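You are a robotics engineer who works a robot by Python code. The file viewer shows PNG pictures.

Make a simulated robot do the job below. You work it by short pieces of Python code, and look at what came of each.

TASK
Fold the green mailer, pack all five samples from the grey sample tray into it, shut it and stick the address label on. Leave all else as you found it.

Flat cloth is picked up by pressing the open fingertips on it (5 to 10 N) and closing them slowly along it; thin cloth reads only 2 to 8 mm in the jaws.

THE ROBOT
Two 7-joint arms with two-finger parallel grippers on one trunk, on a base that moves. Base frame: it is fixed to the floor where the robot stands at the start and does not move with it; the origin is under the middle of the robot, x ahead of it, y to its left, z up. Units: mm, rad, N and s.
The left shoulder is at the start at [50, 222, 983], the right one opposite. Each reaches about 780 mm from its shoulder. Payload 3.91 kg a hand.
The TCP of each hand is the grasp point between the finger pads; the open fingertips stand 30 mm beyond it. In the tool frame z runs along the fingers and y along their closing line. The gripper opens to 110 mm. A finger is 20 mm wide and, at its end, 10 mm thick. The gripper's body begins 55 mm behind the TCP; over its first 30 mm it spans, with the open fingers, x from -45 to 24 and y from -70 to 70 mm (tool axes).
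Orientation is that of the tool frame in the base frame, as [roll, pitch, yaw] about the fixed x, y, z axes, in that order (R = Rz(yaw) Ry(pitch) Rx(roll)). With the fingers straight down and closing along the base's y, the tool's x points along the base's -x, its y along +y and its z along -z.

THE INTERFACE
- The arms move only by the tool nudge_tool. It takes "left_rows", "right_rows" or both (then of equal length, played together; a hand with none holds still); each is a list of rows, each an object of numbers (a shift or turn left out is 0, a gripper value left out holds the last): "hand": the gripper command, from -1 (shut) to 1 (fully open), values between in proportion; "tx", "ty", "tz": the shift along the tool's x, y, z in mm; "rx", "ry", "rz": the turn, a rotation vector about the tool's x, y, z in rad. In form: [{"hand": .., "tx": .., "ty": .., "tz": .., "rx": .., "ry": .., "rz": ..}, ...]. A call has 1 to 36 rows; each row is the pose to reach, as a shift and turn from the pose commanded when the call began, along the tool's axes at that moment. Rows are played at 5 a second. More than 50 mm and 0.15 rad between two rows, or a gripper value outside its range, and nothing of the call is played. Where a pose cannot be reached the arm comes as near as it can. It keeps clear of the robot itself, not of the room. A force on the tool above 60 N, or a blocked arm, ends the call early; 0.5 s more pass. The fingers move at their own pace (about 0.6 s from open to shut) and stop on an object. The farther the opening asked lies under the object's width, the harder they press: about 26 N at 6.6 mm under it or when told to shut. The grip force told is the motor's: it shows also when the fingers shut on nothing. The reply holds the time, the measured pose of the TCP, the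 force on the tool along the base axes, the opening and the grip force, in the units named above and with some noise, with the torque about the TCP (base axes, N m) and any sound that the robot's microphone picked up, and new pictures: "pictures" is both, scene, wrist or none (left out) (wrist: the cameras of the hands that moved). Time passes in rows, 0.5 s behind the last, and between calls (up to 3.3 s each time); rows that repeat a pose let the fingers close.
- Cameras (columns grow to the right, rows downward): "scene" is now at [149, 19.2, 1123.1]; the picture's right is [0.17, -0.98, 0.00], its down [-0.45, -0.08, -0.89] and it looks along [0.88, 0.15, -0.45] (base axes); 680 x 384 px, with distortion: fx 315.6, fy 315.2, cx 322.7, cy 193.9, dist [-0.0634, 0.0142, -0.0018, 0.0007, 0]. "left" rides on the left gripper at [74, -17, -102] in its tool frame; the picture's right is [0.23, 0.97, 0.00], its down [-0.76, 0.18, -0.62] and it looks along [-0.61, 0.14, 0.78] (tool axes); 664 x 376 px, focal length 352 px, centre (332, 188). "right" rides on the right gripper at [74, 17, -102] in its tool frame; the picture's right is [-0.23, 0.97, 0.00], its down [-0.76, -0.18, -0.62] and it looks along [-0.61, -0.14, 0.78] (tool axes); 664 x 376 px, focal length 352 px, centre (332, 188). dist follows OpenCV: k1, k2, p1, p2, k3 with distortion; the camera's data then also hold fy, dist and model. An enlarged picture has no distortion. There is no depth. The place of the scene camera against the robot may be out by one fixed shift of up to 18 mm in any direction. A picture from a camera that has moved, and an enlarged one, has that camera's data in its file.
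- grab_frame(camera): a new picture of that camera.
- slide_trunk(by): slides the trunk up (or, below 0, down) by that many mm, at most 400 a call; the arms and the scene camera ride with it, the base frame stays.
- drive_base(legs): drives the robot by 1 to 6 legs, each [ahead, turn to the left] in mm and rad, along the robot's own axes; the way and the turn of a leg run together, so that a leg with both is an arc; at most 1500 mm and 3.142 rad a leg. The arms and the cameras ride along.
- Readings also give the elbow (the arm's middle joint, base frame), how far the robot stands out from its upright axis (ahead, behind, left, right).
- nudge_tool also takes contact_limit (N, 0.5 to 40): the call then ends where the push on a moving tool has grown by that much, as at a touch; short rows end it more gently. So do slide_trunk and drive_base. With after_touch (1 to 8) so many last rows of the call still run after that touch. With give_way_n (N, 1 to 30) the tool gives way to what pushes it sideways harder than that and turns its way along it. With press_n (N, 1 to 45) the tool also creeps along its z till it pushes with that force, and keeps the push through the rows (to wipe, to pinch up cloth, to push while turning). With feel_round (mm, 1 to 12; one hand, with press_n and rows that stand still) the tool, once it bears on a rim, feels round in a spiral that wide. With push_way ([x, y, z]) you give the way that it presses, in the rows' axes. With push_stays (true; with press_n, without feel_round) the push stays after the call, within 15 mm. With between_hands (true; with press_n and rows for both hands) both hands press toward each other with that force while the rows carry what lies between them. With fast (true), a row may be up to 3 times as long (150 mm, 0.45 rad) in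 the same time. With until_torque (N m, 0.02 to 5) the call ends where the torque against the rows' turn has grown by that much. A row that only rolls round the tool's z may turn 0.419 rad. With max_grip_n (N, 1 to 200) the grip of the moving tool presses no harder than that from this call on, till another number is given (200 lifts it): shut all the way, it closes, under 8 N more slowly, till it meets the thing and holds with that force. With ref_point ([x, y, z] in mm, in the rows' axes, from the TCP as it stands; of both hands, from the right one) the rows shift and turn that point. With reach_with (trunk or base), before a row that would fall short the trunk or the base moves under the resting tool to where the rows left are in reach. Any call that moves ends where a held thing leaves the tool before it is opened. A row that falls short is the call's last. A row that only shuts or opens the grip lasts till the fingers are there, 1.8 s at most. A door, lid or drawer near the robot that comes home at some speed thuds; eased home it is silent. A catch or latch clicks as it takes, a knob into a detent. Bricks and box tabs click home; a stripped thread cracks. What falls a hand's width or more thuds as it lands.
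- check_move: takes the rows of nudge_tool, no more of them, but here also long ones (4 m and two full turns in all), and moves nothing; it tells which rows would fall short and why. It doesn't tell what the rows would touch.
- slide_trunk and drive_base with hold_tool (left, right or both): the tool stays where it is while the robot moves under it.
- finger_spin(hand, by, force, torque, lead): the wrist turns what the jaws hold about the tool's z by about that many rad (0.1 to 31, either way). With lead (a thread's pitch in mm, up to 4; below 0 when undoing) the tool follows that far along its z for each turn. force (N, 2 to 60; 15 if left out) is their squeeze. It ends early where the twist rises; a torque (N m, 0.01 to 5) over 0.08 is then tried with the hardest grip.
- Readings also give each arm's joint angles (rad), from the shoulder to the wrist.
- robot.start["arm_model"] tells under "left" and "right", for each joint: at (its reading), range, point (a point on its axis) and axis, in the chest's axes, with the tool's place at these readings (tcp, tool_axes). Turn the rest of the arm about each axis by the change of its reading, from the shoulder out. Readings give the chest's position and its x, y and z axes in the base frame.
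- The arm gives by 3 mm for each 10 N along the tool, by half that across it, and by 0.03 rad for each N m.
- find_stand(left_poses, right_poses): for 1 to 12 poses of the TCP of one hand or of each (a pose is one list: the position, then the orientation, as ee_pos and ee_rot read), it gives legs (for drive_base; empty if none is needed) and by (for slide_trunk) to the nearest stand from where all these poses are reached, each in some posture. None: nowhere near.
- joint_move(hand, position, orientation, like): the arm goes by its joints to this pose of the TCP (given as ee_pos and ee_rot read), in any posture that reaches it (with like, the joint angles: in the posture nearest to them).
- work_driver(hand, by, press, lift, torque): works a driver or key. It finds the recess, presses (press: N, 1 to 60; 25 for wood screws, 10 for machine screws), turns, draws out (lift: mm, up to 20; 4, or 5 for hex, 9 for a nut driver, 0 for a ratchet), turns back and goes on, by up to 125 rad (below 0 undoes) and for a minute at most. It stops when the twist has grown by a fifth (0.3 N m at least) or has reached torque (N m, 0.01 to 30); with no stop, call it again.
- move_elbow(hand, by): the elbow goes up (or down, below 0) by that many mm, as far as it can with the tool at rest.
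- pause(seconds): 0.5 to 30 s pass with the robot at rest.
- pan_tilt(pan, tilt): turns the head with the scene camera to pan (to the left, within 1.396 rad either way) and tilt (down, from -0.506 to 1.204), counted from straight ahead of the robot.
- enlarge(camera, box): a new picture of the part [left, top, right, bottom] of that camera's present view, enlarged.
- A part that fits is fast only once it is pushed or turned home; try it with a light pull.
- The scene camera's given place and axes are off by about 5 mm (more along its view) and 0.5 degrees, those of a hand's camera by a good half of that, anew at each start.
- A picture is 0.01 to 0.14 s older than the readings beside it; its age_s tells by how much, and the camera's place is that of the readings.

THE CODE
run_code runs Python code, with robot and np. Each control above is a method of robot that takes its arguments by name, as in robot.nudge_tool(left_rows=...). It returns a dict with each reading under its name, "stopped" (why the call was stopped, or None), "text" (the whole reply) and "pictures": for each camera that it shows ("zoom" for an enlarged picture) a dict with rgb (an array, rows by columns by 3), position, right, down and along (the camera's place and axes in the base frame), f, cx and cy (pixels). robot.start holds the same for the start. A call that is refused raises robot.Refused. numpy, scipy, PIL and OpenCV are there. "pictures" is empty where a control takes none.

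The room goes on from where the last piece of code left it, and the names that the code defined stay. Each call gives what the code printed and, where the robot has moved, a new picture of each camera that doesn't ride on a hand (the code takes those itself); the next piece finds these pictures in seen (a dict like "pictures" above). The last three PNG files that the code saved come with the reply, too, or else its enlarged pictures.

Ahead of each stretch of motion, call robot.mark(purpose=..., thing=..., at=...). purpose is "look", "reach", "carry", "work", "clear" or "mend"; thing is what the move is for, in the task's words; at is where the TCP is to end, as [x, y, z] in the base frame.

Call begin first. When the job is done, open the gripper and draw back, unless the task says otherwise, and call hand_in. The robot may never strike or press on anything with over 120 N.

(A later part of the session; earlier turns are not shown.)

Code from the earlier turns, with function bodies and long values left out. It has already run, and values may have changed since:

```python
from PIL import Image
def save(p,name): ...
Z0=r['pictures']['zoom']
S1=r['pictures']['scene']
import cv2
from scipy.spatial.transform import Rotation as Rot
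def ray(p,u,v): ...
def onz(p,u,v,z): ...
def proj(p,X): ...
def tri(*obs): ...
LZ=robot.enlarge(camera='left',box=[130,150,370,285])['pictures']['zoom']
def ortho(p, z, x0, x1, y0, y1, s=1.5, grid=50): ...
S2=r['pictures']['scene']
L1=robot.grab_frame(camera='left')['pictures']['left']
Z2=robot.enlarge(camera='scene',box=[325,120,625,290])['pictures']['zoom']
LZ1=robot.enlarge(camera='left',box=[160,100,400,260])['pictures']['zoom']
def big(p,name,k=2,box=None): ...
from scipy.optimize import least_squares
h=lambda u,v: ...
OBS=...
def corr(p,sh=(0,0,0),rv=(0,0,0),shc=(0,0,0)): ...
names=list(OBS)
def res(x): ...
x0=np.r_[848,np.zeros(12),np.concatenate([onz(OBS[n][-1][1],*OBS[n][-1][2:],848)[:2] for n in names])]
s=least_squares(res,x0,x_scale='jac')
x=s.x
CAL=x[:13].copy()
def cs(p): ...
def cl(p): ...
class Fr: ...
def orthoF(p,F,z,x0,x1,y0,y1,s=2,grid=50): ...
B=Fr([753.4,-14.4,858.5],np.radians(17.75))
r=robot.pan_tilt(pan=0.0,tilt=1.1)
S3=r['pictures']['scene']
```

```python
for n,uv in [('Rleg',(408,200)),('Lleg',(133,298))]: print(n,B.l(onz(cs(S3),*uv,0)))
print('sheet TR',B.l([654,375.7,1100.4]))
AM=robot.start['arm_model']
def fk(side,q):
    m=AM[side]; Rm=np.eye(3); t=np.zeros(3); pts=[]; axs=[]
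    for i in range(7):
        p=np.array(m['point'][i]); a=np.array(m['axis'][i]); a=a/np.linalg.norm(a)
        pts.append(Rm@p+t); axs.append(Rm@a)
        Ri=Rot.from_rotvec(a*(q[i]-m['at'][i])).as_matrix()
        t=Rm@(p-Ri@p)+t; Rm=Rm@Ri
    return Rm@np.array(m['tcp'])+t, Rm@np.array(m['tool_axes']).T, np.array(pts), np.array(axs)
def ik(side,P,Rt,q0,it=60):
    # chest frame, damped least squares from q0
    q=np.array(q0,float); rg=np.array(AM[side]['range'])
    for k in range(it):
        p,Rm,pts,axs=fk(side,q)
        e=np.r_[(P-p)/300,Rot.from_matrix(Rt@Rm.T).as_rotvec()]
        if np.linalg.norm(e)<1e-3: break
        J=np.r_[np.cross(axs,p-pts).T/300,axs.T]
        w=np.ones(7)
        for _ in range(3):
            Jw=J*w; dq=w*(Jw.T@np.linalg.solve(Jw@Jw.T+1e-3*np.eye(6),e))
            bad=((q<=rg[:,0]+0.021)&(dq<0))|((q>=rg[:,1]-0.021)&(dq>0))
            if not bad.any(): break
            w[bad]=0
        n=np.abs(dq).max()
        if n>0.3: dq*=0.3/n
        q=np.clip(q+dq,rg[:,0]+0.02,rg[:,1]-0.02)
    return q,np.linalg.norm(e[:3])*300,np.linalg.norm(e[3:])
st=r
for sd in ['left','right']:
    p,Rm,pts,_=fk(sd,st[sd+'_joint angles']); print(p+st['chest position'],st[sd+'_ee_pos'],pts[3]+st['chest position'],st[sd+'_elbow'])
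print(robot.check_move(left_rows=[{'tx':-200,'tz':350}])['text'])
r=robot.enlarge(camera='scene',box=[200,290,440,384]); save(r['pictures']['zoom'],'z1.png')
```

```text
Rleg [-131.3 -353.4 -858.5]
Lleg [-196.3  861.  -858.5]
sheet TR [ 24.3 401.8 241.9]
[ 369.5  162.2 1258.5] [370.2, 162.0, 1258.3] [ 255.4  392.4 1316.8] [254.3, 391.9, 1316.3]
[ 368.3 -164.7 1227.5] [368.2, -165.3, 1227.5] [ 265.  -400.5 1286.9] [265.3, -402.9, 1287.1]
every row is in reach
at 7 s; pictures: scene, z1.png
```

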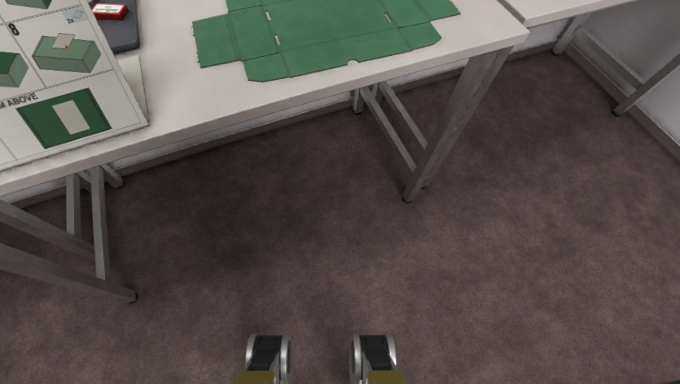

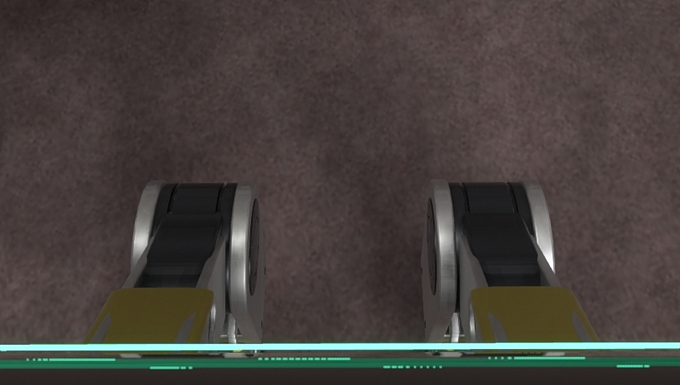

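```python
from scipy.optimize import fsolve
def arcs(x,y,th,legs):
    for d,a in legs:
        c=d if abs(a)<1e-6 else 2*d/a*np.sin(a/2)
        x+=c*np.cos(th+a/2); y+=c*np.sin(th+a/2); th+=a
    return x,y,th
T=B.w([-420,0,0]); th=B.a
f=lambda v:np.array(arcs(0.6,-0.8,0,[(v[0],v[1]),(v[0],th-v[1])])[:2])-T[:2]
v=fsolve(f,[200,-0.9]); legs=[[float(v[0]),float(v[1])],[float(v[0]),float(th-v[1])]]; print(legs,T)
robot.mark(purpose='reach',thing='green mailer',at=list(map(float,B.w([-50,162,400]))))
r=robot.drive_base(legs=legs); print(r['text']); S4=r['pictures']['scene']; st=r
```

```text
[[200.27644795182704, -0.9162885088965255], [200.27644795182704, 1.226084451125519]] [ 353.4 -142.4  858.5]
time: 12.9
left_ee_pos: [657.6, 124.6, 1258.3]
left_ee_rot: [-3.141, -0.001, -2.833]
left_contact_force: [-0.3, -0.2, -0.2]
left_wrist_torque: [0.0, -0.01, -0.01]
left_finger_gap: 110.3
left_grasp_force: 0.0
left_joint angles: [2.131, 0.67, -1.393, 1.681, -1.028, 2.011, -1.963]
left_elbow: [479.0, 309.8, 1316.8]
right_ee_pos: [754.0, -186.8, 1227.1]
right_ee_rot: [-3.14, 0.002, -2.833]
right_contact_force: [0.6, 0.0, 0.0]
right_wrist_torque: [0.02, 0.01, 0.02]
right_finger_gap: 109.7
right_grasp_force: 0.1
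right_joint angles: [1.997, 0.707, -1.3, 1.782, -1.096, 2.009, -1.913]
right_elbow: [727.7, -443.8, 1285.9]
trunk travel left (down, up): [-425.0, 57.0]
robot x, y, heading: [352.8, -143.1, 0.308]
stands out: [415.0, 293.0, 458.0, 468.0]
chest position: [353.5, -141.9, 1184.0]
chest axes: [[0.9532, 0.3023, 0.0001], [-0.3023, 0.9532, 0.0002], [0.0, -0.0003, 1.0]]
head pan, tilt: [0.0, 1.098]
at 13 s; pictures: scene
```

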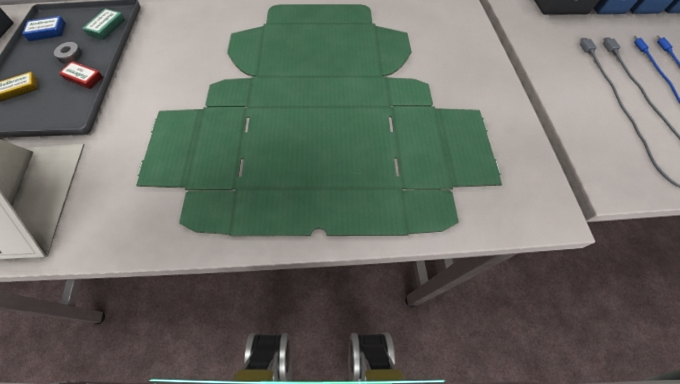

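```python
Z4=robot.enlarge(camera='scene',box=[125,20,515,245])['pictures']['zoom']; big(Z4,'z1.png')
T4=robot.enlarge(camera='scene',box=[0,0,200,140])['pictures']['zoom']; big(T4,'z2.png')
Image.fromarray(orthoF(cs(Z4),B,3,-250,300,-330,330,2)).save('z3.png')
```

```text
at 13 s; pictures: z1.png, z2.png, z3.png
```

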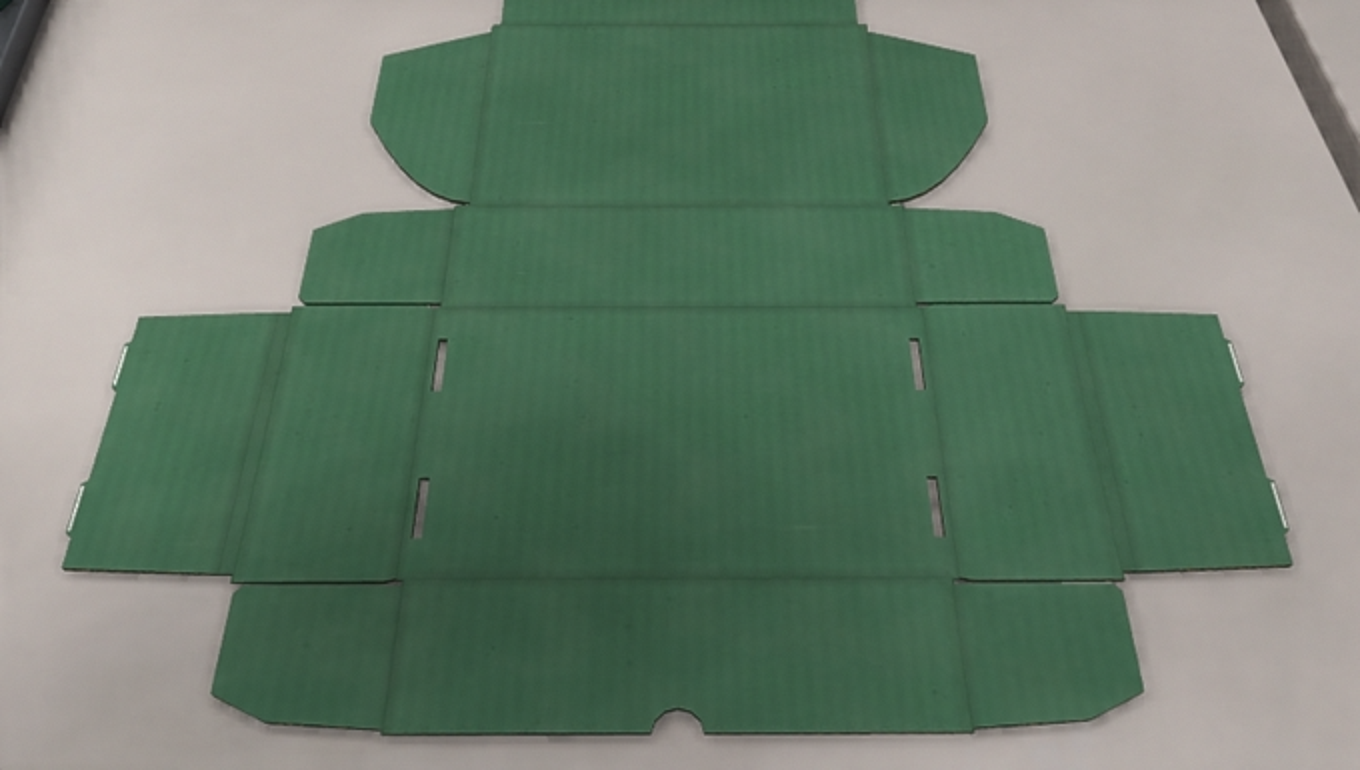

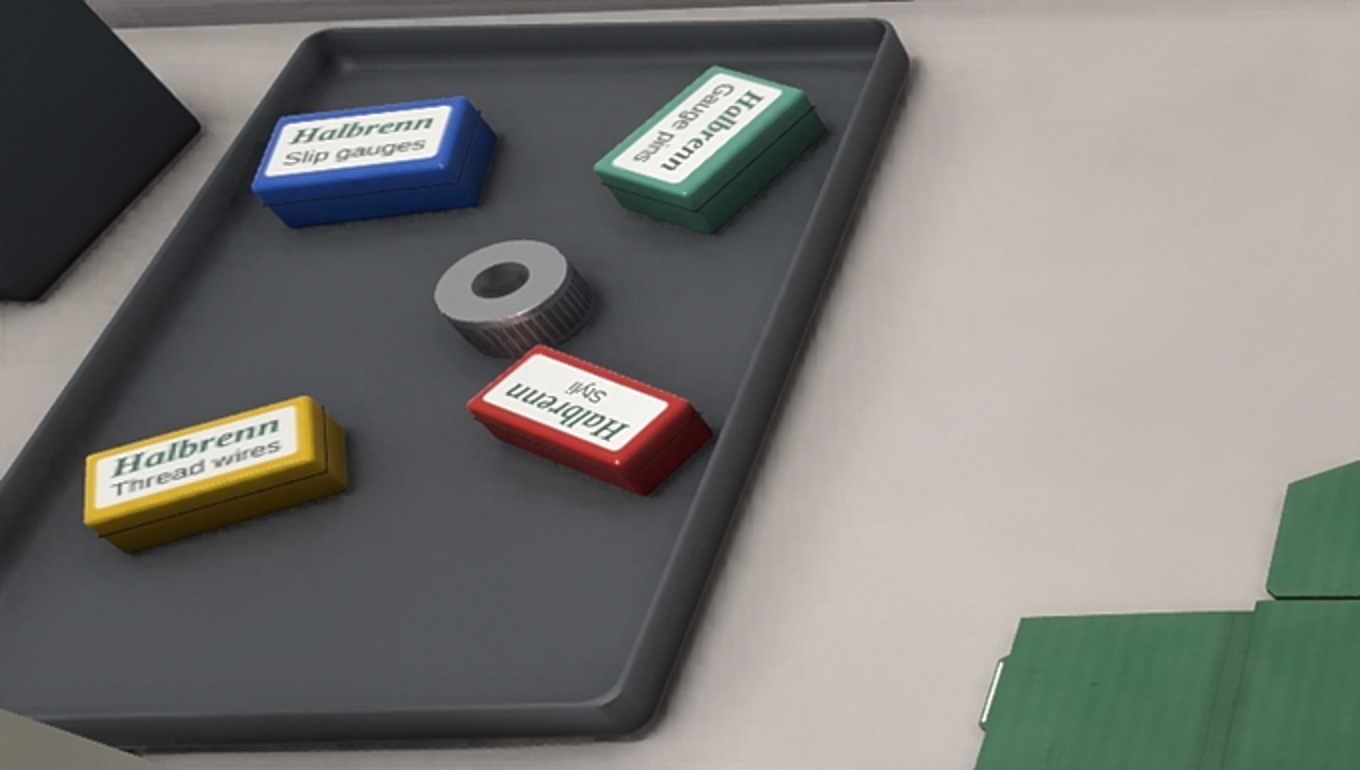

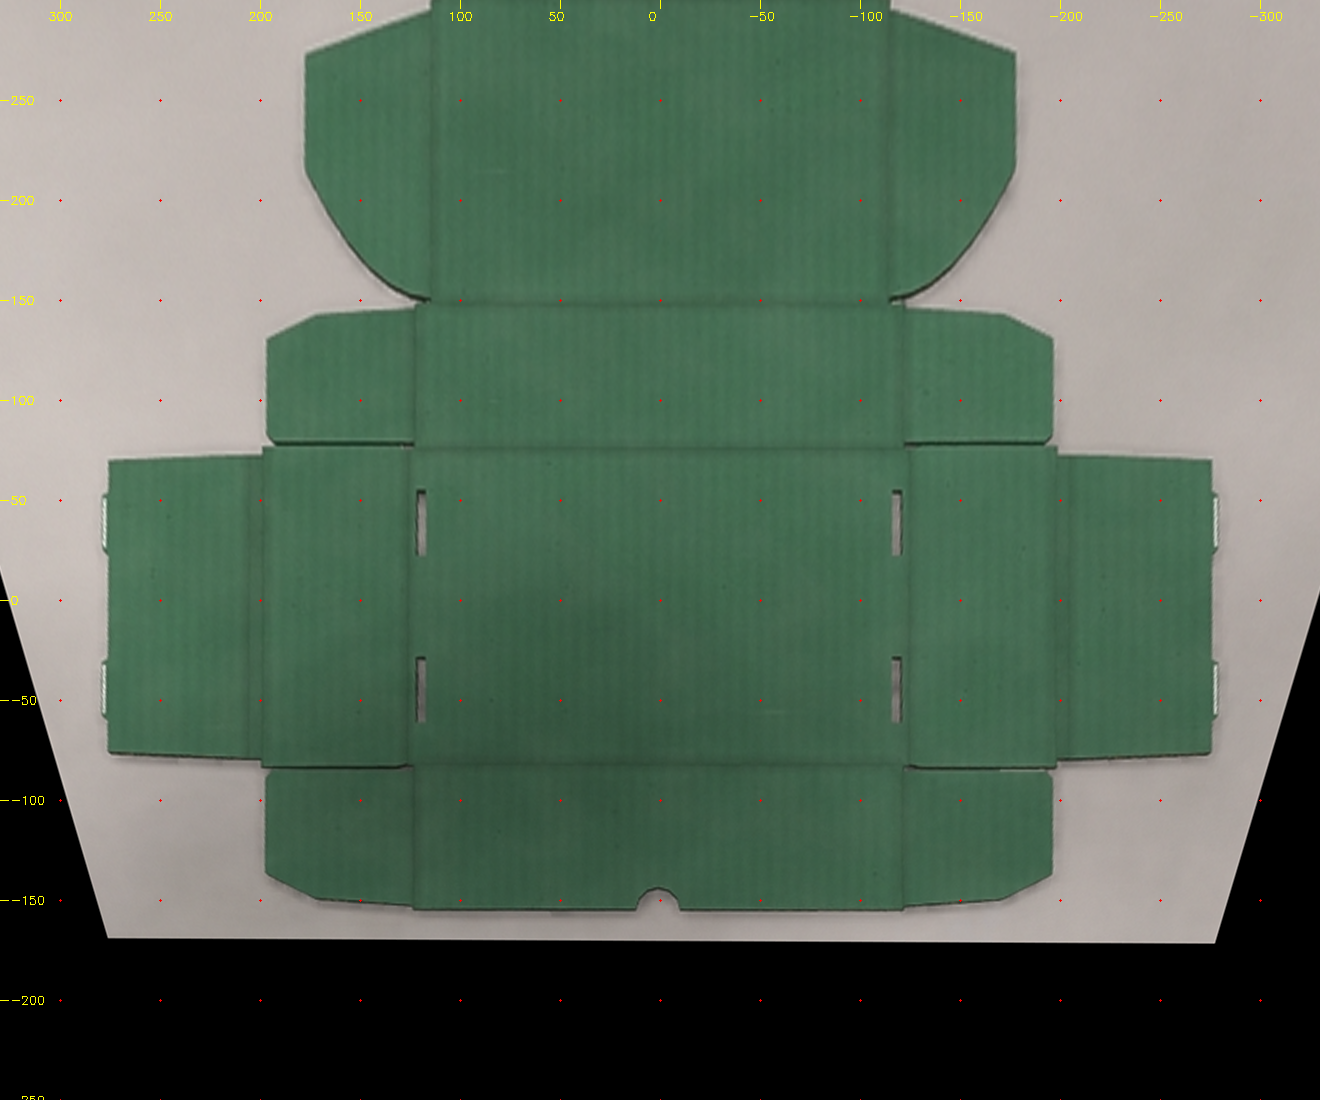

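```python
L2=robot.grab_frame(camera='left')['pictures']['left']; R2=robot.grab_frame(camera='right')['pictures']['right']
big(L2,'z1.png'); big(R2,'z2.png')
```

```text
at 13 s; pictures: z1.png, z2.png
```

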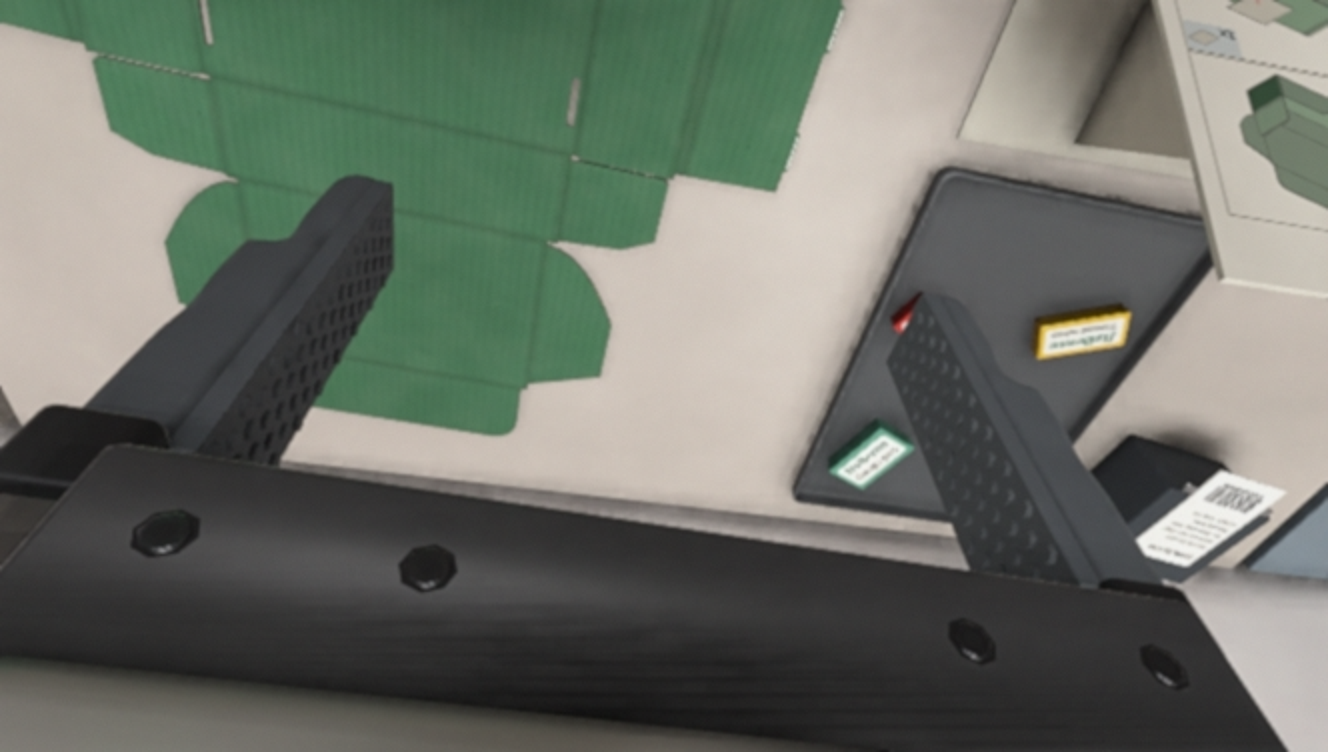

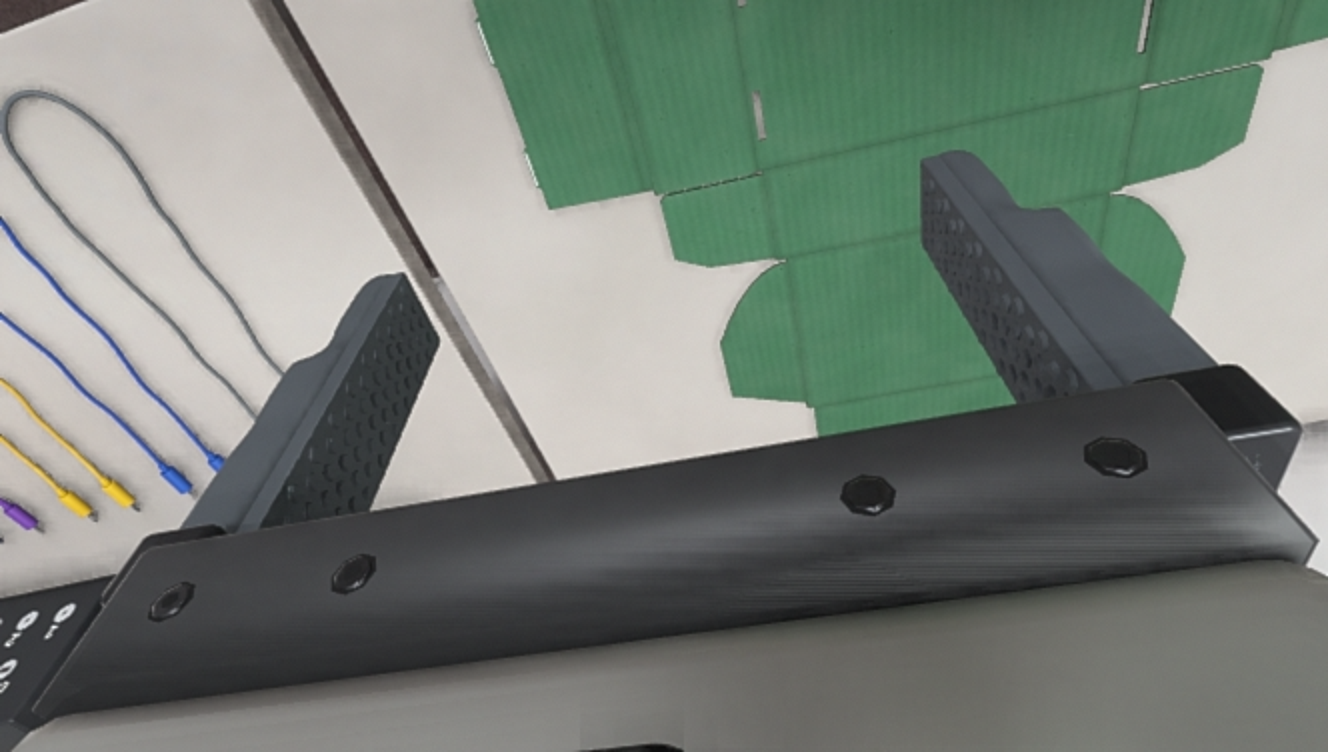

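```python
add={'A':(63,570),'B':(139,317),'C':(211,694),'D':(382,733),'E':(421,508),'F':(440,365),'G':(314,229),'H':(935,507),'I':(918,364),'J':(384,55),'K':(974,55),'L':(1143,690),'M':(1216,314),'N':(1045,229)}
for k,uv in add.items(): OBS.setdefault(k,[]).append(('S',Z4,*h(*uv)))
for k,uv in {'B':(776,191),'F':(573,102),'G':(654,241),'J':(601,376),'K':(180,301),'N':(111,129)}.items(): OBS[k].insert(0,('L',L2,*h(*uv)))
for k,uv in {'M':(550,209),'I':(759,115),'N':(675,259),'G':(1246,140),'K':(734,396)}.items(): OBS[k].insert(0,('R',R2,*h(*uv)))
names=list(OBS)
def camc(c,p,x,hd=0.0):
    if c=='S': return corr(p,Rot.from_euler('z',hd).apply(x[1:4]),x[4:7],x[7:10])
    if c=='L': return corr(p,(0,0,0),x[10:13],x[13:16])
    return corr(p,(0,0,0),x[16:19],x[19:22])
def res2(x,robotfr):
    z=x[0];out=[]
    for i,n in enumerate(names):
        P=np.array([x[22+2*i],x[23+2*i],z])
        for c,p,u,v in OBS[n]:
            q=camc(c,p,x,0.308 if (p is Z4 and robotfr) else 0)
            out+=list((proj(q,P)-[u,v])/0.8)
    out+=list(x[1:4]/9)+list(x[4:7]/0.006)+list(x[7:10]/3)+list(x[10:13]/0.004)+list(x[13:16]/2)+list(x[16:19]/0.004)+list(x[19:22]/2)
    return np.array(out)
x0=np.r_[861,np.zeros(21),np.concatenate([onz(OBS[n][-1][1],*OBS[n][-1][2:],855)[:2] for n in names])]
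for rf in [False,True]:
    s=least_squares(res2,x0,x_scale='jac',args=(rf,)); x=s.x
    print(rf,x[0],x[1:4],np.degrees(x[4:7]),x[7:10],'L',np.degrees(x[10:13]),x[13:16],'R',np.degrees(x[16:19]),x[19:22],np.sum(s.fun**2))
    print(np.sqrt(np.diag(np.linalg.inv(s.jac.T@s.jac)))[[0,30,31]])
    for i,n in enumerate(names): print(n,B.l([*x[22+2*i:24+2*i],x[0]]),end='; ')
    print()
```

```text
False 861.1030518818911 [ 7.9 -3.4  3. ] [-0.2  0.2  0.1] [ 0.2 -3.5 -3.7] L [0.1 0.2 0.3] [-1.5 -2.4 -1.2] R [ 0.1 -0.1  0.1] [-0.4  0.  -0.5] 43.021500160015165
[1.7 1.6 1.5]
A [-74.8 274.5   2.6]; B [ 70.1 273.9   2.6]; C [-136.2  195.4    2.6]; D [-153.6  121.4    2.6]; E [-44.6 117.4   2.6]; F [ 38.7 117.4   2.6]; G [130.6 194.8   2.6]; H [ -44.9 -120.5    2.6]; I [  38.4 -121.1    2.6]; J [273.2 175.4   2.6]; K [ 271.9 -179.3    2.6]; L [-136.3 -198.4    2.6]; M [  69.8 -277.4    2.6]; N [ 129.7 -198.7    2.6]; 
True 862.4512248025825 [ 6.4 -2.8  6.4] [-0.1  0.1  0.2] [ 0.7 -0.3 -0.1] L [0.2 0.2 0.4] [-1.  -2.1 -1.7] R [0.2 0.  0.2] [ 0.9 -1.2 -0.5] 39.75942742735363
[1.7 1.2 1.5]
A [-76.3 275.4   4. ]; B [ 68.3 275.1   4. ]; C [-137.6  196.6    4. ]; D [-155.2  123.     4. ]; E [-46.5 119.1   4. ]; F [ 36.6 119.    4. ]; G [128.4 196.    4. ]; H [ -47.2 -117.5    4. ]; I [  36.  -118.3    4. ]; J [270.8 176.7   4. ]; K [ 268.6 -176.5    4. ]; L [-138.3 -194.7    4. ]; M [  67.2 -273.6    4. ]; N [ 127.  -195.8    4. ];
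at 13 s; pictures: none, as the robot has not moved
```

```python
CX=x.copy(); HD=0.308
def cs(p): return camc('S',p,CX,HD)
def cl(p): return camc('L',p,CX)
def cr(p): return camc('R',p,CX)
W=Fr(B.w([-4.5,0,0.5]),B.a)     # work frame: middle of the base panel, z=0 on the table
from scipy.spatial.transform import Slerp
R0=np.diag([-1.,1,-1])
def ori(yaw=0,lu=0,lv=0):
    # fingers down, turned by yaw; the hand's body leans toward +u by lu and toward +v by lv (deg)
    return Rot.from_rotvec(np.radians([-lv,lu,0])).as_matrix()@Rot.from_euler('z',yaw,degrees=True).as_matrix()@R0
def hv(gap): return float(np.clip(gap/55-1,-1,1))
def PZ(pt,R,tp=(0,0,30),gap=None):
    return (np.asarray(pt,float)-R@np.asarray(tp,float),R,gap)
def meas(sd,r=None):
    r=r or st
    return W.l(r[sd+'_ee_pos']), W.R.T@Rot.from_euler('xyz',r[sd+'_ee_rot']).as_matrix()
def frc(sd,r=None): return W.R.T@np.array((r or st)[sd+'_contact_force'])
cmd={sd:[*meas(sd),110.] for sd in ['left','right']}
def tip(sd,tp=(0,0,30)):
    P,R=meas(sd); return P+R@np.array(tp,float)
def rows_of(sd,poses):
    P0,Ra,_=cmd[sd]; out=[]
    for P,R,g in poses:
        t=Ra.T@(P-P0); rv=Rot.from_matrix(Ra.T@R).as_rotvec()
        d=dict(tx=t[0],ty=t[1],tz=t[2],rx=rv[0],ry=rv[1],rz=rv[2]); d={k:float(v) for k,v in d.items()}
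        if g is not None: d['hand']=hv(g)
        out.append(d)
    return out
def angle(Ra,Rb): return np.linalg.norm(Rot.from_matrix(Ra.T@Rb).as_rotvec())
def path(sd,wps,step=40,rstep=0.13,n=None,start=None,rnd=0):
    # even rows along waypoints; rnd rounds the corners
    pts=[tuple(start or cmd[sd])]
    for P,R,g in wps: pts.append((np.array(P,float),R,pts[-1][2] if g is None else g))
    seg=[max(np.linalg.norm(b[0]-a[0])/step,angle(a[1],b[1])/rstep,1e-3) for a,b in zip(pts,pts[1:])]
    s=np.r_[0,np.cumsum(seg)]; n=n or max(1,int(np.ceil(s[-1]-1e-6)))
    sl=Slerp(s,Rot.from_matrix(np.array([p[1] for p in pts]))); PP=np.array([p[0] for p in pts]); G=[p[2] for p in pts]
    out=[]
    for t in np.linspace(0,s[-1],n+1)[1:]:
        w=min(rnd,t,s[-1]-t); ts=np.linspace(t-w,t+w,7)
        out.append((np.array([np.interp(ts,s,PP[:,k]).mean() for k in range(3)]),sl(min(t,s[-1])).as_matrix(),float(np.interp(t,s,G))))
    return out
def both(lw,rw,**k):
    n=max(len(path('left',lw,**k)),len(path('right',rw,**k)))
    return path('left',lw,n=n,**k),path('right',rw,n=n,**k)
def show(sds=('left','right')):
    for sd in sds:
        P,R=meas(sd); print(f" {sd}: tip {tip(sd)} cmd-meas {cmd[sd][0]-P} ang {np.degrees(angle(R,cmd[sd][1])):.1f} F {frc(sd)} gap {st[sd+'_finger_gap']} grip {st[sd+'_grasp_force']} elbow {W.l(st[sd+'_elbow'])}")
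def sync(sd):
    P,R=meas(sd); F=R.T@frc(sd)
    cmd[sd][0]=P-R@(F*np.array([.15,.15,.3])); cmd[sd][1]=R
KNOWN=('time','left_','right_','trunk','robot x','stands','chest','head pan')
def extra(r): return [l for l in r['text'].split('\n') if not l.startswith(KNOWN)]
def go(left=None,right=None,quiet=False,**k):
    global st
    a={}
    if left is not None and right is not None:
        n=max(len(left),len(right)); left=list(left)+[left[-1]]*(n-len(left)); right=list(right)+[right[-1]]*(n-len(right))
    if left is not None: a['left_rows']=rows_of('left',left)
    if right is not None: a['right_rows']=rows_of('right',right)
    st=robot.nudge_tool(**a,**k)
    for sd,ps in (('left',left),('right',right)):
        if ps is None: continue
        gs=[p[2] for p in ps if p[2] is not None]
        if gs: cmd[sd][2]=gs[-1]
        if st['stopped'] or 'press_n' in k or 'give_way_n' in k: sync(sd)
        else: cmd[sd][0],cmd[sd][1]=np.array(ps[-1][0]),ps[-1][1]
    if not quiet or st['stopped'] or extra(st):
        print('t',st['time'],'stopped:',st['stopped'],extra(st)); show()
    return st
def chk(left=None,right=None):
    a={}
    if left is not None: a['left_rows']=rows_of('left',left)
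    if right is not None: a['right_rows']=rows_of('right',right)
    print(robot.check_move(**a)['text'])
def mark(purpose,thing,P): robot.mark(purpose=purpose,thing=thing,at=[float(v) for v in W.w(P)])
def simarm(sd,poses,q=None,verbose=True):
    q=np.array(st[sd+'_joint angles']) if q is None else q
    C=np.array(st['chest position']); A=Rot.from_euler('z',HD).as_matrix(); rg=np.array(AM[sd]['range'])
    for P,R,g in poses:
        q,ep,er=ik(sd,A.T@(W.w(P)-C),A.T@W.R@R,q)
        if (ep>2 or er>0.02) and verbose: print('short',P,round(ep),round(er,2))
    pts=fk(sd,q)[2]
    if verbose: print(sd,'q',np.round(q,2).tolist(),'elbow',W.l(A@pts[3]+C),'wrist',W.l(A@pts[5]+C))
    return q
RF=ori(90,-4,0)   # right hand: closing line along u, the near finger is at tool +y
NEAR=(0,55,30)
lp,rp=both([PZ([5,58,18],ori(0),gap=90)],[PZ([-162,-75,15],RF,NEAR,110)])
print(len(lp),RF@np.array([0,1,0])); chk(lp,rp); simarm('left',lp); simarm('right',rp); show()
```

```text
13 [-1.   0.  -0.1]
every row is in reach
left q [1.51, 0.41, -1.78, 1.71, -1.66, 1.34, -1.83] elbow [-85.1 324.2 304.2] wrist [  5.  58. 238.]
right q [1.49, 0.53, -1.83, 2.22, -1.88, 1.39, -2.98] elbow [-100.8 -356.4  298.5] wrist [-122.6  -74.9  238.3]
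 left: tip [-44.4 161.6 369.3] cmd-meas [0. 0. 0.] ang 0.0 F [-0.3 -0.1 -0.2] gap 110.3 grip 0.0 elbow [-158.   392.4  457.8]
 right: tip [ -47.4 -164.4  338.1] cmd-meas [0. 0. 0.] ang 0.0 F [ 0.6 -0.2  0. ] gap 109.7 grip 0.1 elbow [-150.9 -401.1  426.9]
at 13 s; pictures: scene
```

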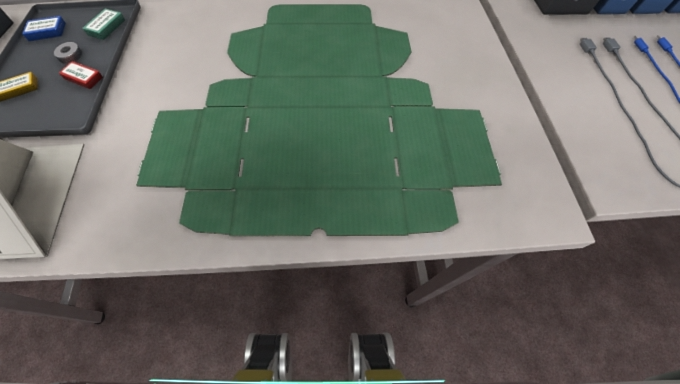

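```python
RF=ori(88,-3.5,0)
lp,rp=both([PZ([5,58,14],ori(0),gap=90)],[PZ([-161,-58,14],RF,NEAR,110)],step=36,rstep=0.11)
mark('reach','green mailer: base and front wall',lp[-1][0])
go(lp,rp)
mark('work','green mailer: hold the base down',[5,58,33])
go(left=path('left',[PZ([5,58,-8],ori(0))],step=1.5),contact_limit=18)
r=robot.enlarge(camera='scene',box=[220,120,480,290]); save(r['pictures']['zoom'],'z1.png')
save(robot.grab_frame(camera='right')['pictures']['right'],'z2.png')
```

```text
t 16.2 stopped: None ["left joints allow a turn about the tool's z of: [1.047, -4.712]", "right joints allow a turn about the tool's z of: [6.109, 0.0]"]
 left: tip [ 4.2 59.8 14.4] cmd-meas [ 0.8 -1.6 -0.4] ang 0.4 F [ 0.1 -0.1  0.2] gap 89.8 grip 0.0 elbow [-82.  315.5 330.5]
 right: tip [-105.9  -58.4   18.3] cmd-meas [-0.2 -1.6 -0.9] ang 0.1 F [-0.1  0.3  0.6] gap 109.7 grip 0.0 elbow [ -92.6 -342.7  293.1]
t 19.5 stopped: stopped in row 14 (left hand): the force on the tool changed by as much as was asked; the commanded pose now lies on the row's line, as far along as the tool got ["left joints allow a turn about the tool's z of: [1.047, -4.887]", "stopped in row 14 (left hand): the force on the tool changed by as much as was asked; the commanded pose now lies on the row's line, as far along as the tool got"]
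 left: tip [ 6.5 57.7  3.1] cmd-meas [ 0.2  0.  -1. ] ang 0.0 F [-1.1 -0.2  3.3] gap 89.5 grip 0.1 elbow [-81.9 315.5 322.3]
 right: tip [-105.8  -58.1   20. ] cmd-meas [-0.4 -1.8 -2.6] ang 0.2 F [-0.2  1.1  0.3] gap 109.7 grip 0.1 elbow [ -94.9 -340.9  295.8]
at 20 s; pictures: scene, z1.png, z2.png
```

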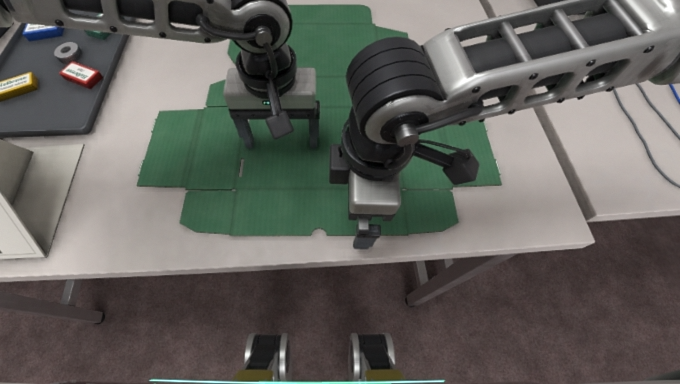

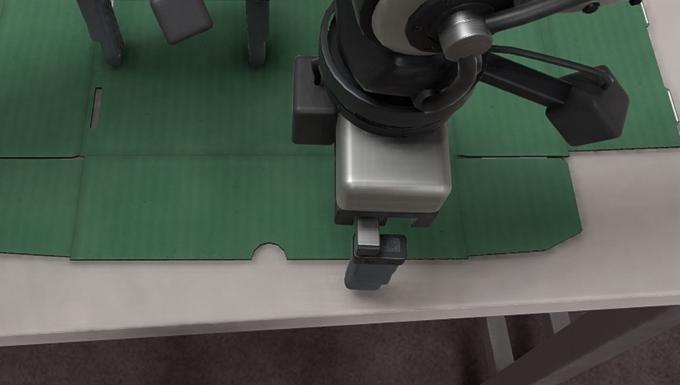

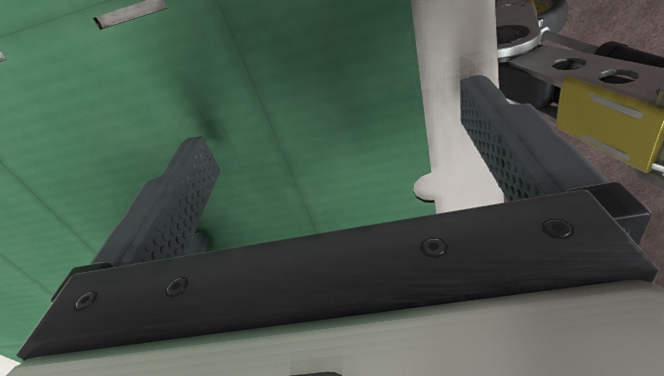

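```python
hold=lambda sd,n=3:[tuple(cmd[sd])]*n
go(left=hold('left',4),press_n=25,push_stays=True)
RF=ori(87,-3.5,0)
mark('reach','green mailer: front wall',PZ([-158,-55,0],RF,NEAR)[0])
go(right=path('right',[PZ([-159,-55,5],RF,NEAR)],step=6)+path('right',[PZ([-159,-55,-4],RF,NEAR)],step=0.8,start=PZ([-159,-55,5],RF,NEAR,110)),contact_limit=4)
print(tip('right',NEAR))
save(robot.enlarge(camera='right',box=[400,20,560,140])['pictures']['zoom'],'z2.png')
```

```text
t 20.4 stopped: None ["left joints allow a turn about the tool's z of: [1.047, -4.887]"]
 left: tip [ 6.6 57.8  2.9] cmd-meas [ 0.2 -0.4 -7.7] ang 0.0 F [-0.9  2.7 25.7] gap 89.5 grip 0.1 elbow [-81.9 315.5 322.3]
 right: tip [-107.4  -58.    18.5] cmd-meas [ 1.3 -1.8 -1.1] ang 0.2 F [ 0.4 -0.6  0.3] gap 109.7 grip 0.0 elbow [ -94.9 -340.8  294.5]
t 23.6 stopped: stopped in row 13 (right hand): the force on the tool changed by as much as was asked; the commanded pose now lies on the row's line, as far along as the tool got ["right joints allow a turn about the tool's z of: [6.283, -0.175]", "stopped in row 13 (right hand): the force on the tool changed by as much as was asked; the commanded pose now lies on the row's line, as far along as the tool got"]
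 left: tip [ 6.6 57.7  2.9] cmd-meas [ 0.1 -0.3 -7.7] ang 0.1 F [-1.8  3.  24.3] gap 89.5 grip 0.2 elbow [-81.9 315.5 322.3]
 right: tip [-106.4  -55.7    3.9] cmd-meas [-0.1 -0.1 -0.3] ang 0.0 F [0.7 0.6 0.9] gap 109.6 grip 0.1 elbow [ -93.3 -339.2  285.5]
[-161.2  -52.9    0.8]
at 24 s; pictures: scene, z2.png
```

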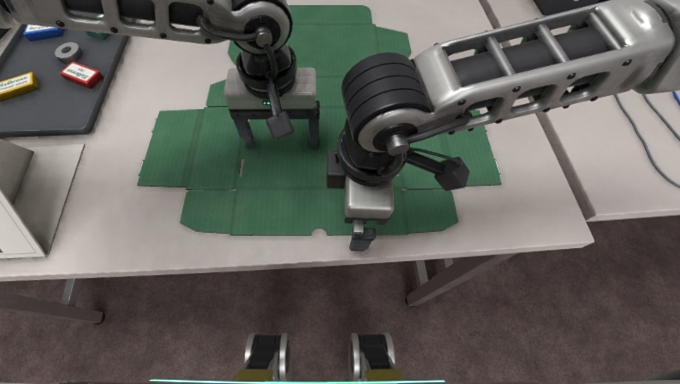

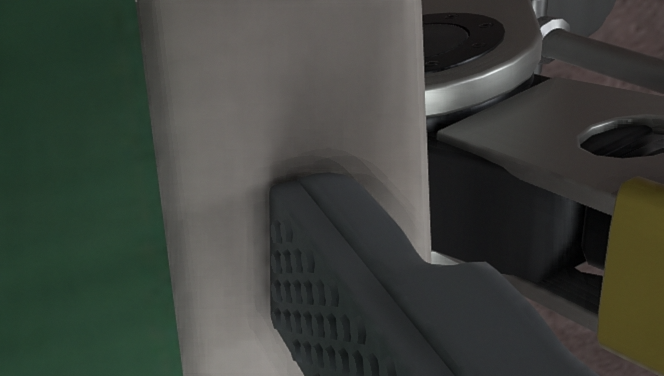

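```python
p0=cmd['right'][0]+cmd['right'][1]@np.array(NEAR,float); RF=cmd['right'][1]
mark('work','green mailer: raise the front wall',cmd['right'][0]+[14,0,0])
go(right=path('right',[PZ(p0+[6,0,0.1],RF,NEAR)],step=3)+path('right',[PZ(p0+[17,0,0.1],RF,NEAR)],step=1,start=PZ(p0+[6,0,.1],RF,NEAR,110)),contact_limit=7)
print(tip('right',NEAR))
save(robot.enlarge(camera='right',box=[400,20,560,140])['pictures']['zoom'],'z2.png')
```

```text
t 27.2 stopped: stopped in row 14 (right hand): the force on the tool changed by as much as was asked; the commanded pose now lies on the row's line, as far along as the tool got ["right joints allow a turn about the tool's z of: [6.283, 0.0]", "stopped in row 14 (right hand): the force on the tool changed by as much as was asked; the commanded pose now lies on the row's line, as far along as the tool got"]
 left: tip [ 6.9 57.7  2.9] cmd-meas [-0.2 -0.3 -7.7] ang 0.2 F [-1.2  2.4 24.4] gap 89.5 grip 0.0 elbow [-80.7 314.8 322.8]
 right: tip [-92.8 -57.8   4.1] cmd-meas [ 0.3  0.  -0.2] ang 0.0 F [-1.6 -0.2  0.7] gap 109.7 grip 0.0 elbow [ -95.5 -339.8  284.8]
[-147.6  -54.8    1.1]
at 27 s; pictures: scene, z2.png
```

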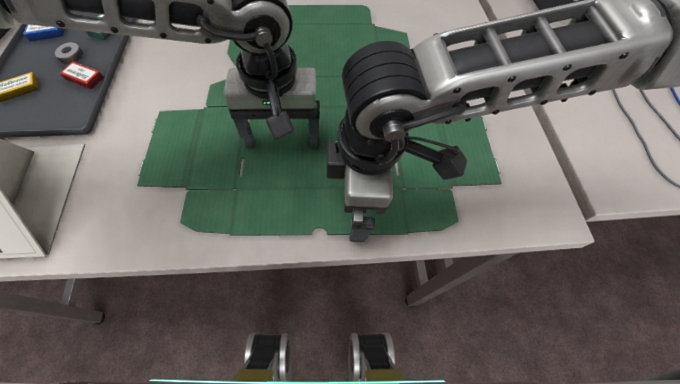

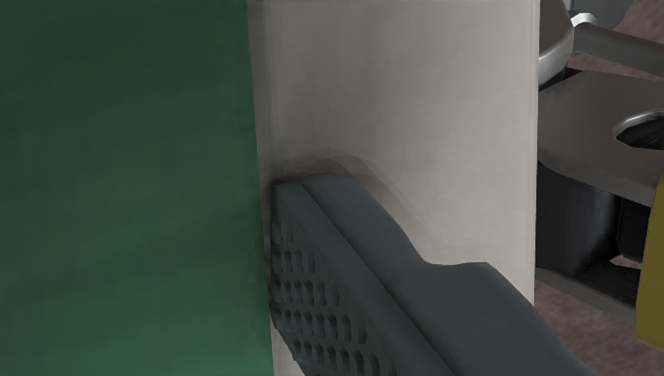

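```python
p0=cmd['right'][0]+cmd['right'][1]@np.array(NEAR,float); RF=cmd['right'][1]
Hf=p0+[72.5,0,0.5]
def arcF(th,r,R=None): 
    t=np.radians(th); return PZ(Hf+[-r*np.cos(t),0,r*np.sin(t)-0.5*np.cos(t)],RF if R is None else R,NEAR)
rp=[arcF(0,71.3),arcF(0.3,70.3)]+[arcF(t,70.1) for t in (2,4.5,7.5,11,15,15,15,15)]
go(right=rp); print(tip('right',NEAR))
save(robot.grab_frame(camera='right')['pictures']['right'],'z2.png')
save(robot.enlarge(camera='scene',box=[170,130,480,280])['pictures']['zoom'],'z1.png')
```

```text
t 30.2 stopped: None ["right joints allow a turn about the tool's z of: [6.283, 0.0]"]
 left: tip [ 6.9 57.7  2.9] cmd-meas [-0.2 -0.3 -7.7] ang 0.2 F [-1.4  2.8 25.2] gap 89.5 grip 0.0 elbow [-80.8 313.9 323.6]
 right: tip [-87.8 -57.1  22.4] cmd-meas [ 0.1 -0.6 -0.4] ang 0.2 F [ 0.1 -0.1  0.6] gap 109.7 grip 0.1 elbow [ -94.3 -339.1  297.6]
[-142.6  -54.1   19.3]
at 30 s; pictures: scene, z2.png, z1.png
```

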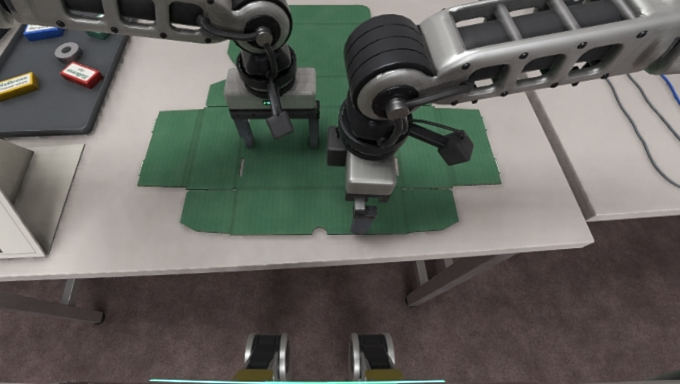

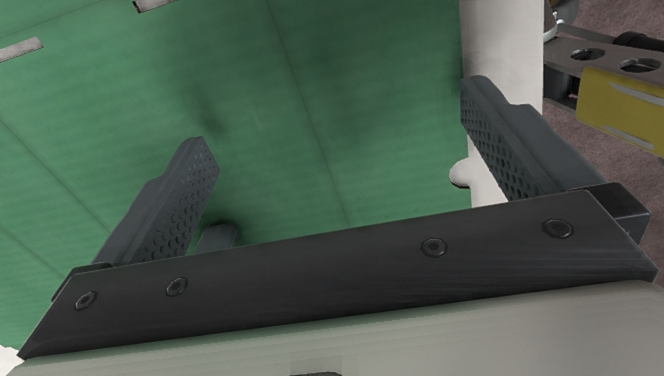

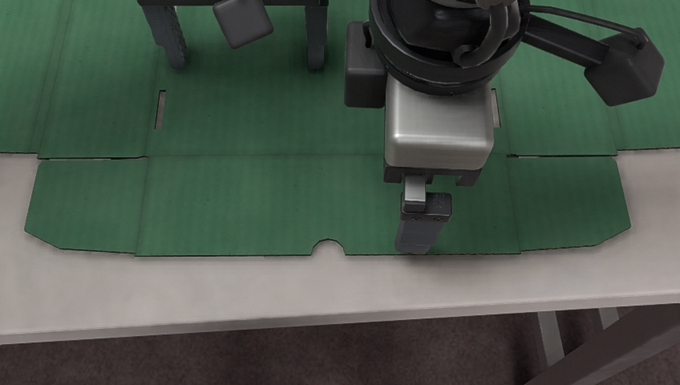

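```python
Zc=robot.enlarge(camera='scene',box=[125,70,515,290])['pictures']['zoom']
a=orthoF(cs(Zc),W,3,-200,120,-300,300,2.2); b=orthoF(cs(Z4),W,3,-200,120,-300,300,2.2)
Image.fromarray(np.vstack([a,b])).save('z1.png')
Rz_=robot.enlarge(camera='right',box=[300,0,620,200])['pictures']['zoom']
Image.fromarray(orthoF(cr(robot.grab_frame(camera='right')['pictures']['right']),W,3,-200,0,-150,60,4,10)).save('z2.png')
```

```text
at 30 s; pictures: z1.png, z2.png
```

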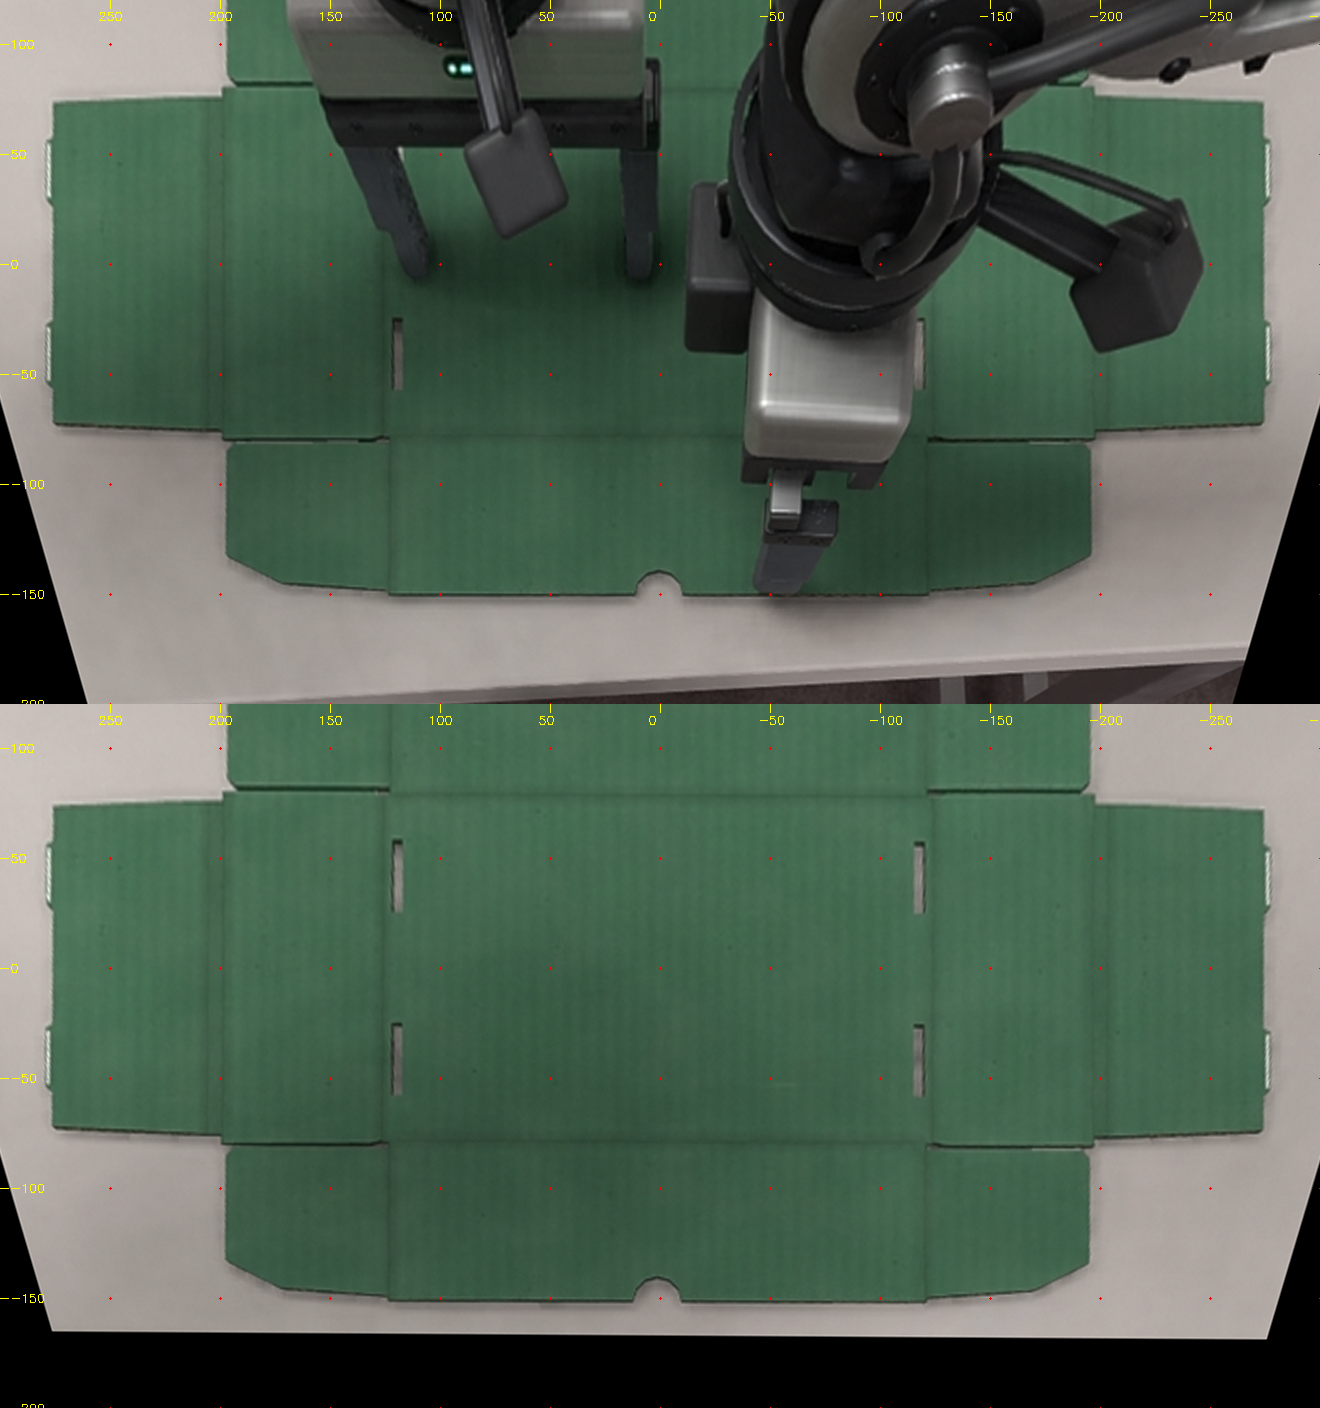

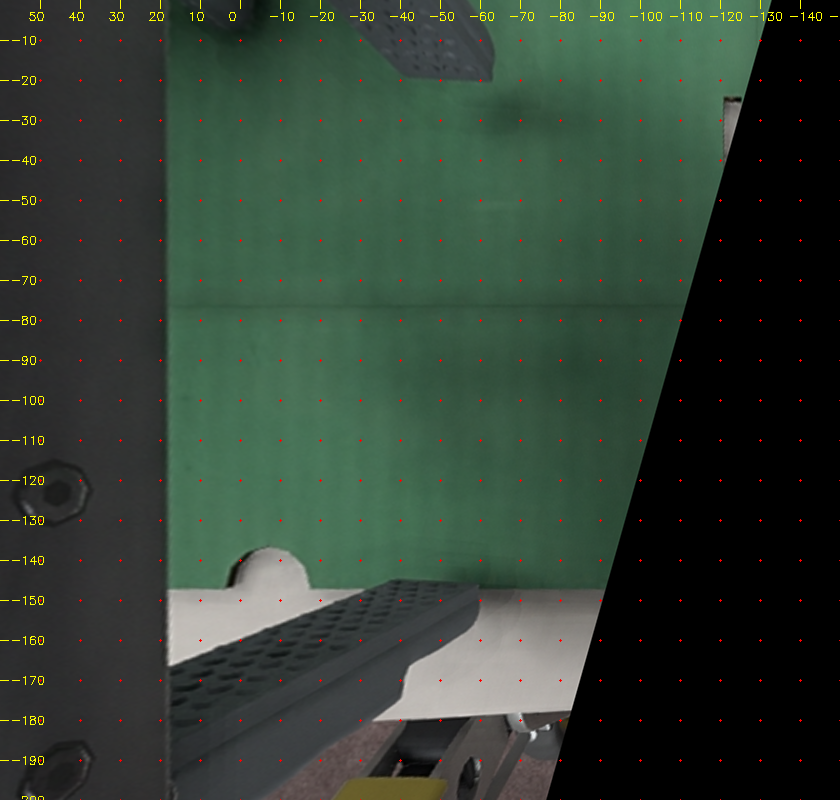

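```python
print(W.R.T@np.array(st['left_wrist_torque']))
mark('mend','green mailer: front wall slipped, take its edge again',PZ([-148,-50,0.5],RF,NEAR)[0])
go(left=hold('left',3),press_n=38,push_stays=True,quiet=True)
RF=ori(88,-2.6,0)
rp=path('right',[PZ([-152,-48,8],RF,NEAR),PZ([-152,-48,2],RF,NEAR)],step=6)
rp+=[PZ([-152,-48,0.6],RF,NEAR),PZ([-151,-48,0.0],RF,NEAR)]+[PZ([u,-48,0.0],RF,NEAR) for u in (-149,-147,-145.5,-144,-143,-143,-143,-143)]
go(right=rp); print(tip('right',NEAR),W.R.T@np.array(st['left_wrist_torque']))
save(robot.enlarge(camera='right',box=[400,20,560,140])['pictures']['zoom'],'z2.png')
```

```text
[0.2 0.1 0. ]
t 31.1 stopped: None ["left joints allow a turn about the tool's z of: [1.047, -4.887]"]
 left: tip [ 6.8 57.6  2.8] cmd-meas [  0.4  -0.8 -11.5] ang 0.0 F [-2.3  5.2 38.4] gap 89.5 grip 0.0 elbow [-81.8 314.7 322.3]
 right: tip [-88.2 -57.   22.2] cmd-meas [ 0.6 -0.7 -0.1] ang 0.3 F [-1.1 -0.6 -1.1] gap 109.7 grip 0.1 elbow [ -94.3 -339.1  297.6]
t 34.0 stopped: None ["right joints allow a turn about the tool's z of: [6.283, 0.0]"]
 left: tip [ 6.9 57.6  2.8] cmd-meas [  0.4  -0.8 -11.5] ang 0.1 F [-2.   4.  36.4] gap 89.5 grip 0.1 elbow [-81.2 313.6 322.6]
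 right: tip [-92.5 -51.4   4.2] cmd-meas [ 4.3  1.7 -1.7] ang 0.4 F [-6.8 -0.2  0.5] gap 109.7 grip 0.6 elbow [ -92.3 -332.7  286.1]
[-147.4  -49.6    1.9] [0.2 0.2 0. ]
at 34 s; pictures: scene, z2.png
```

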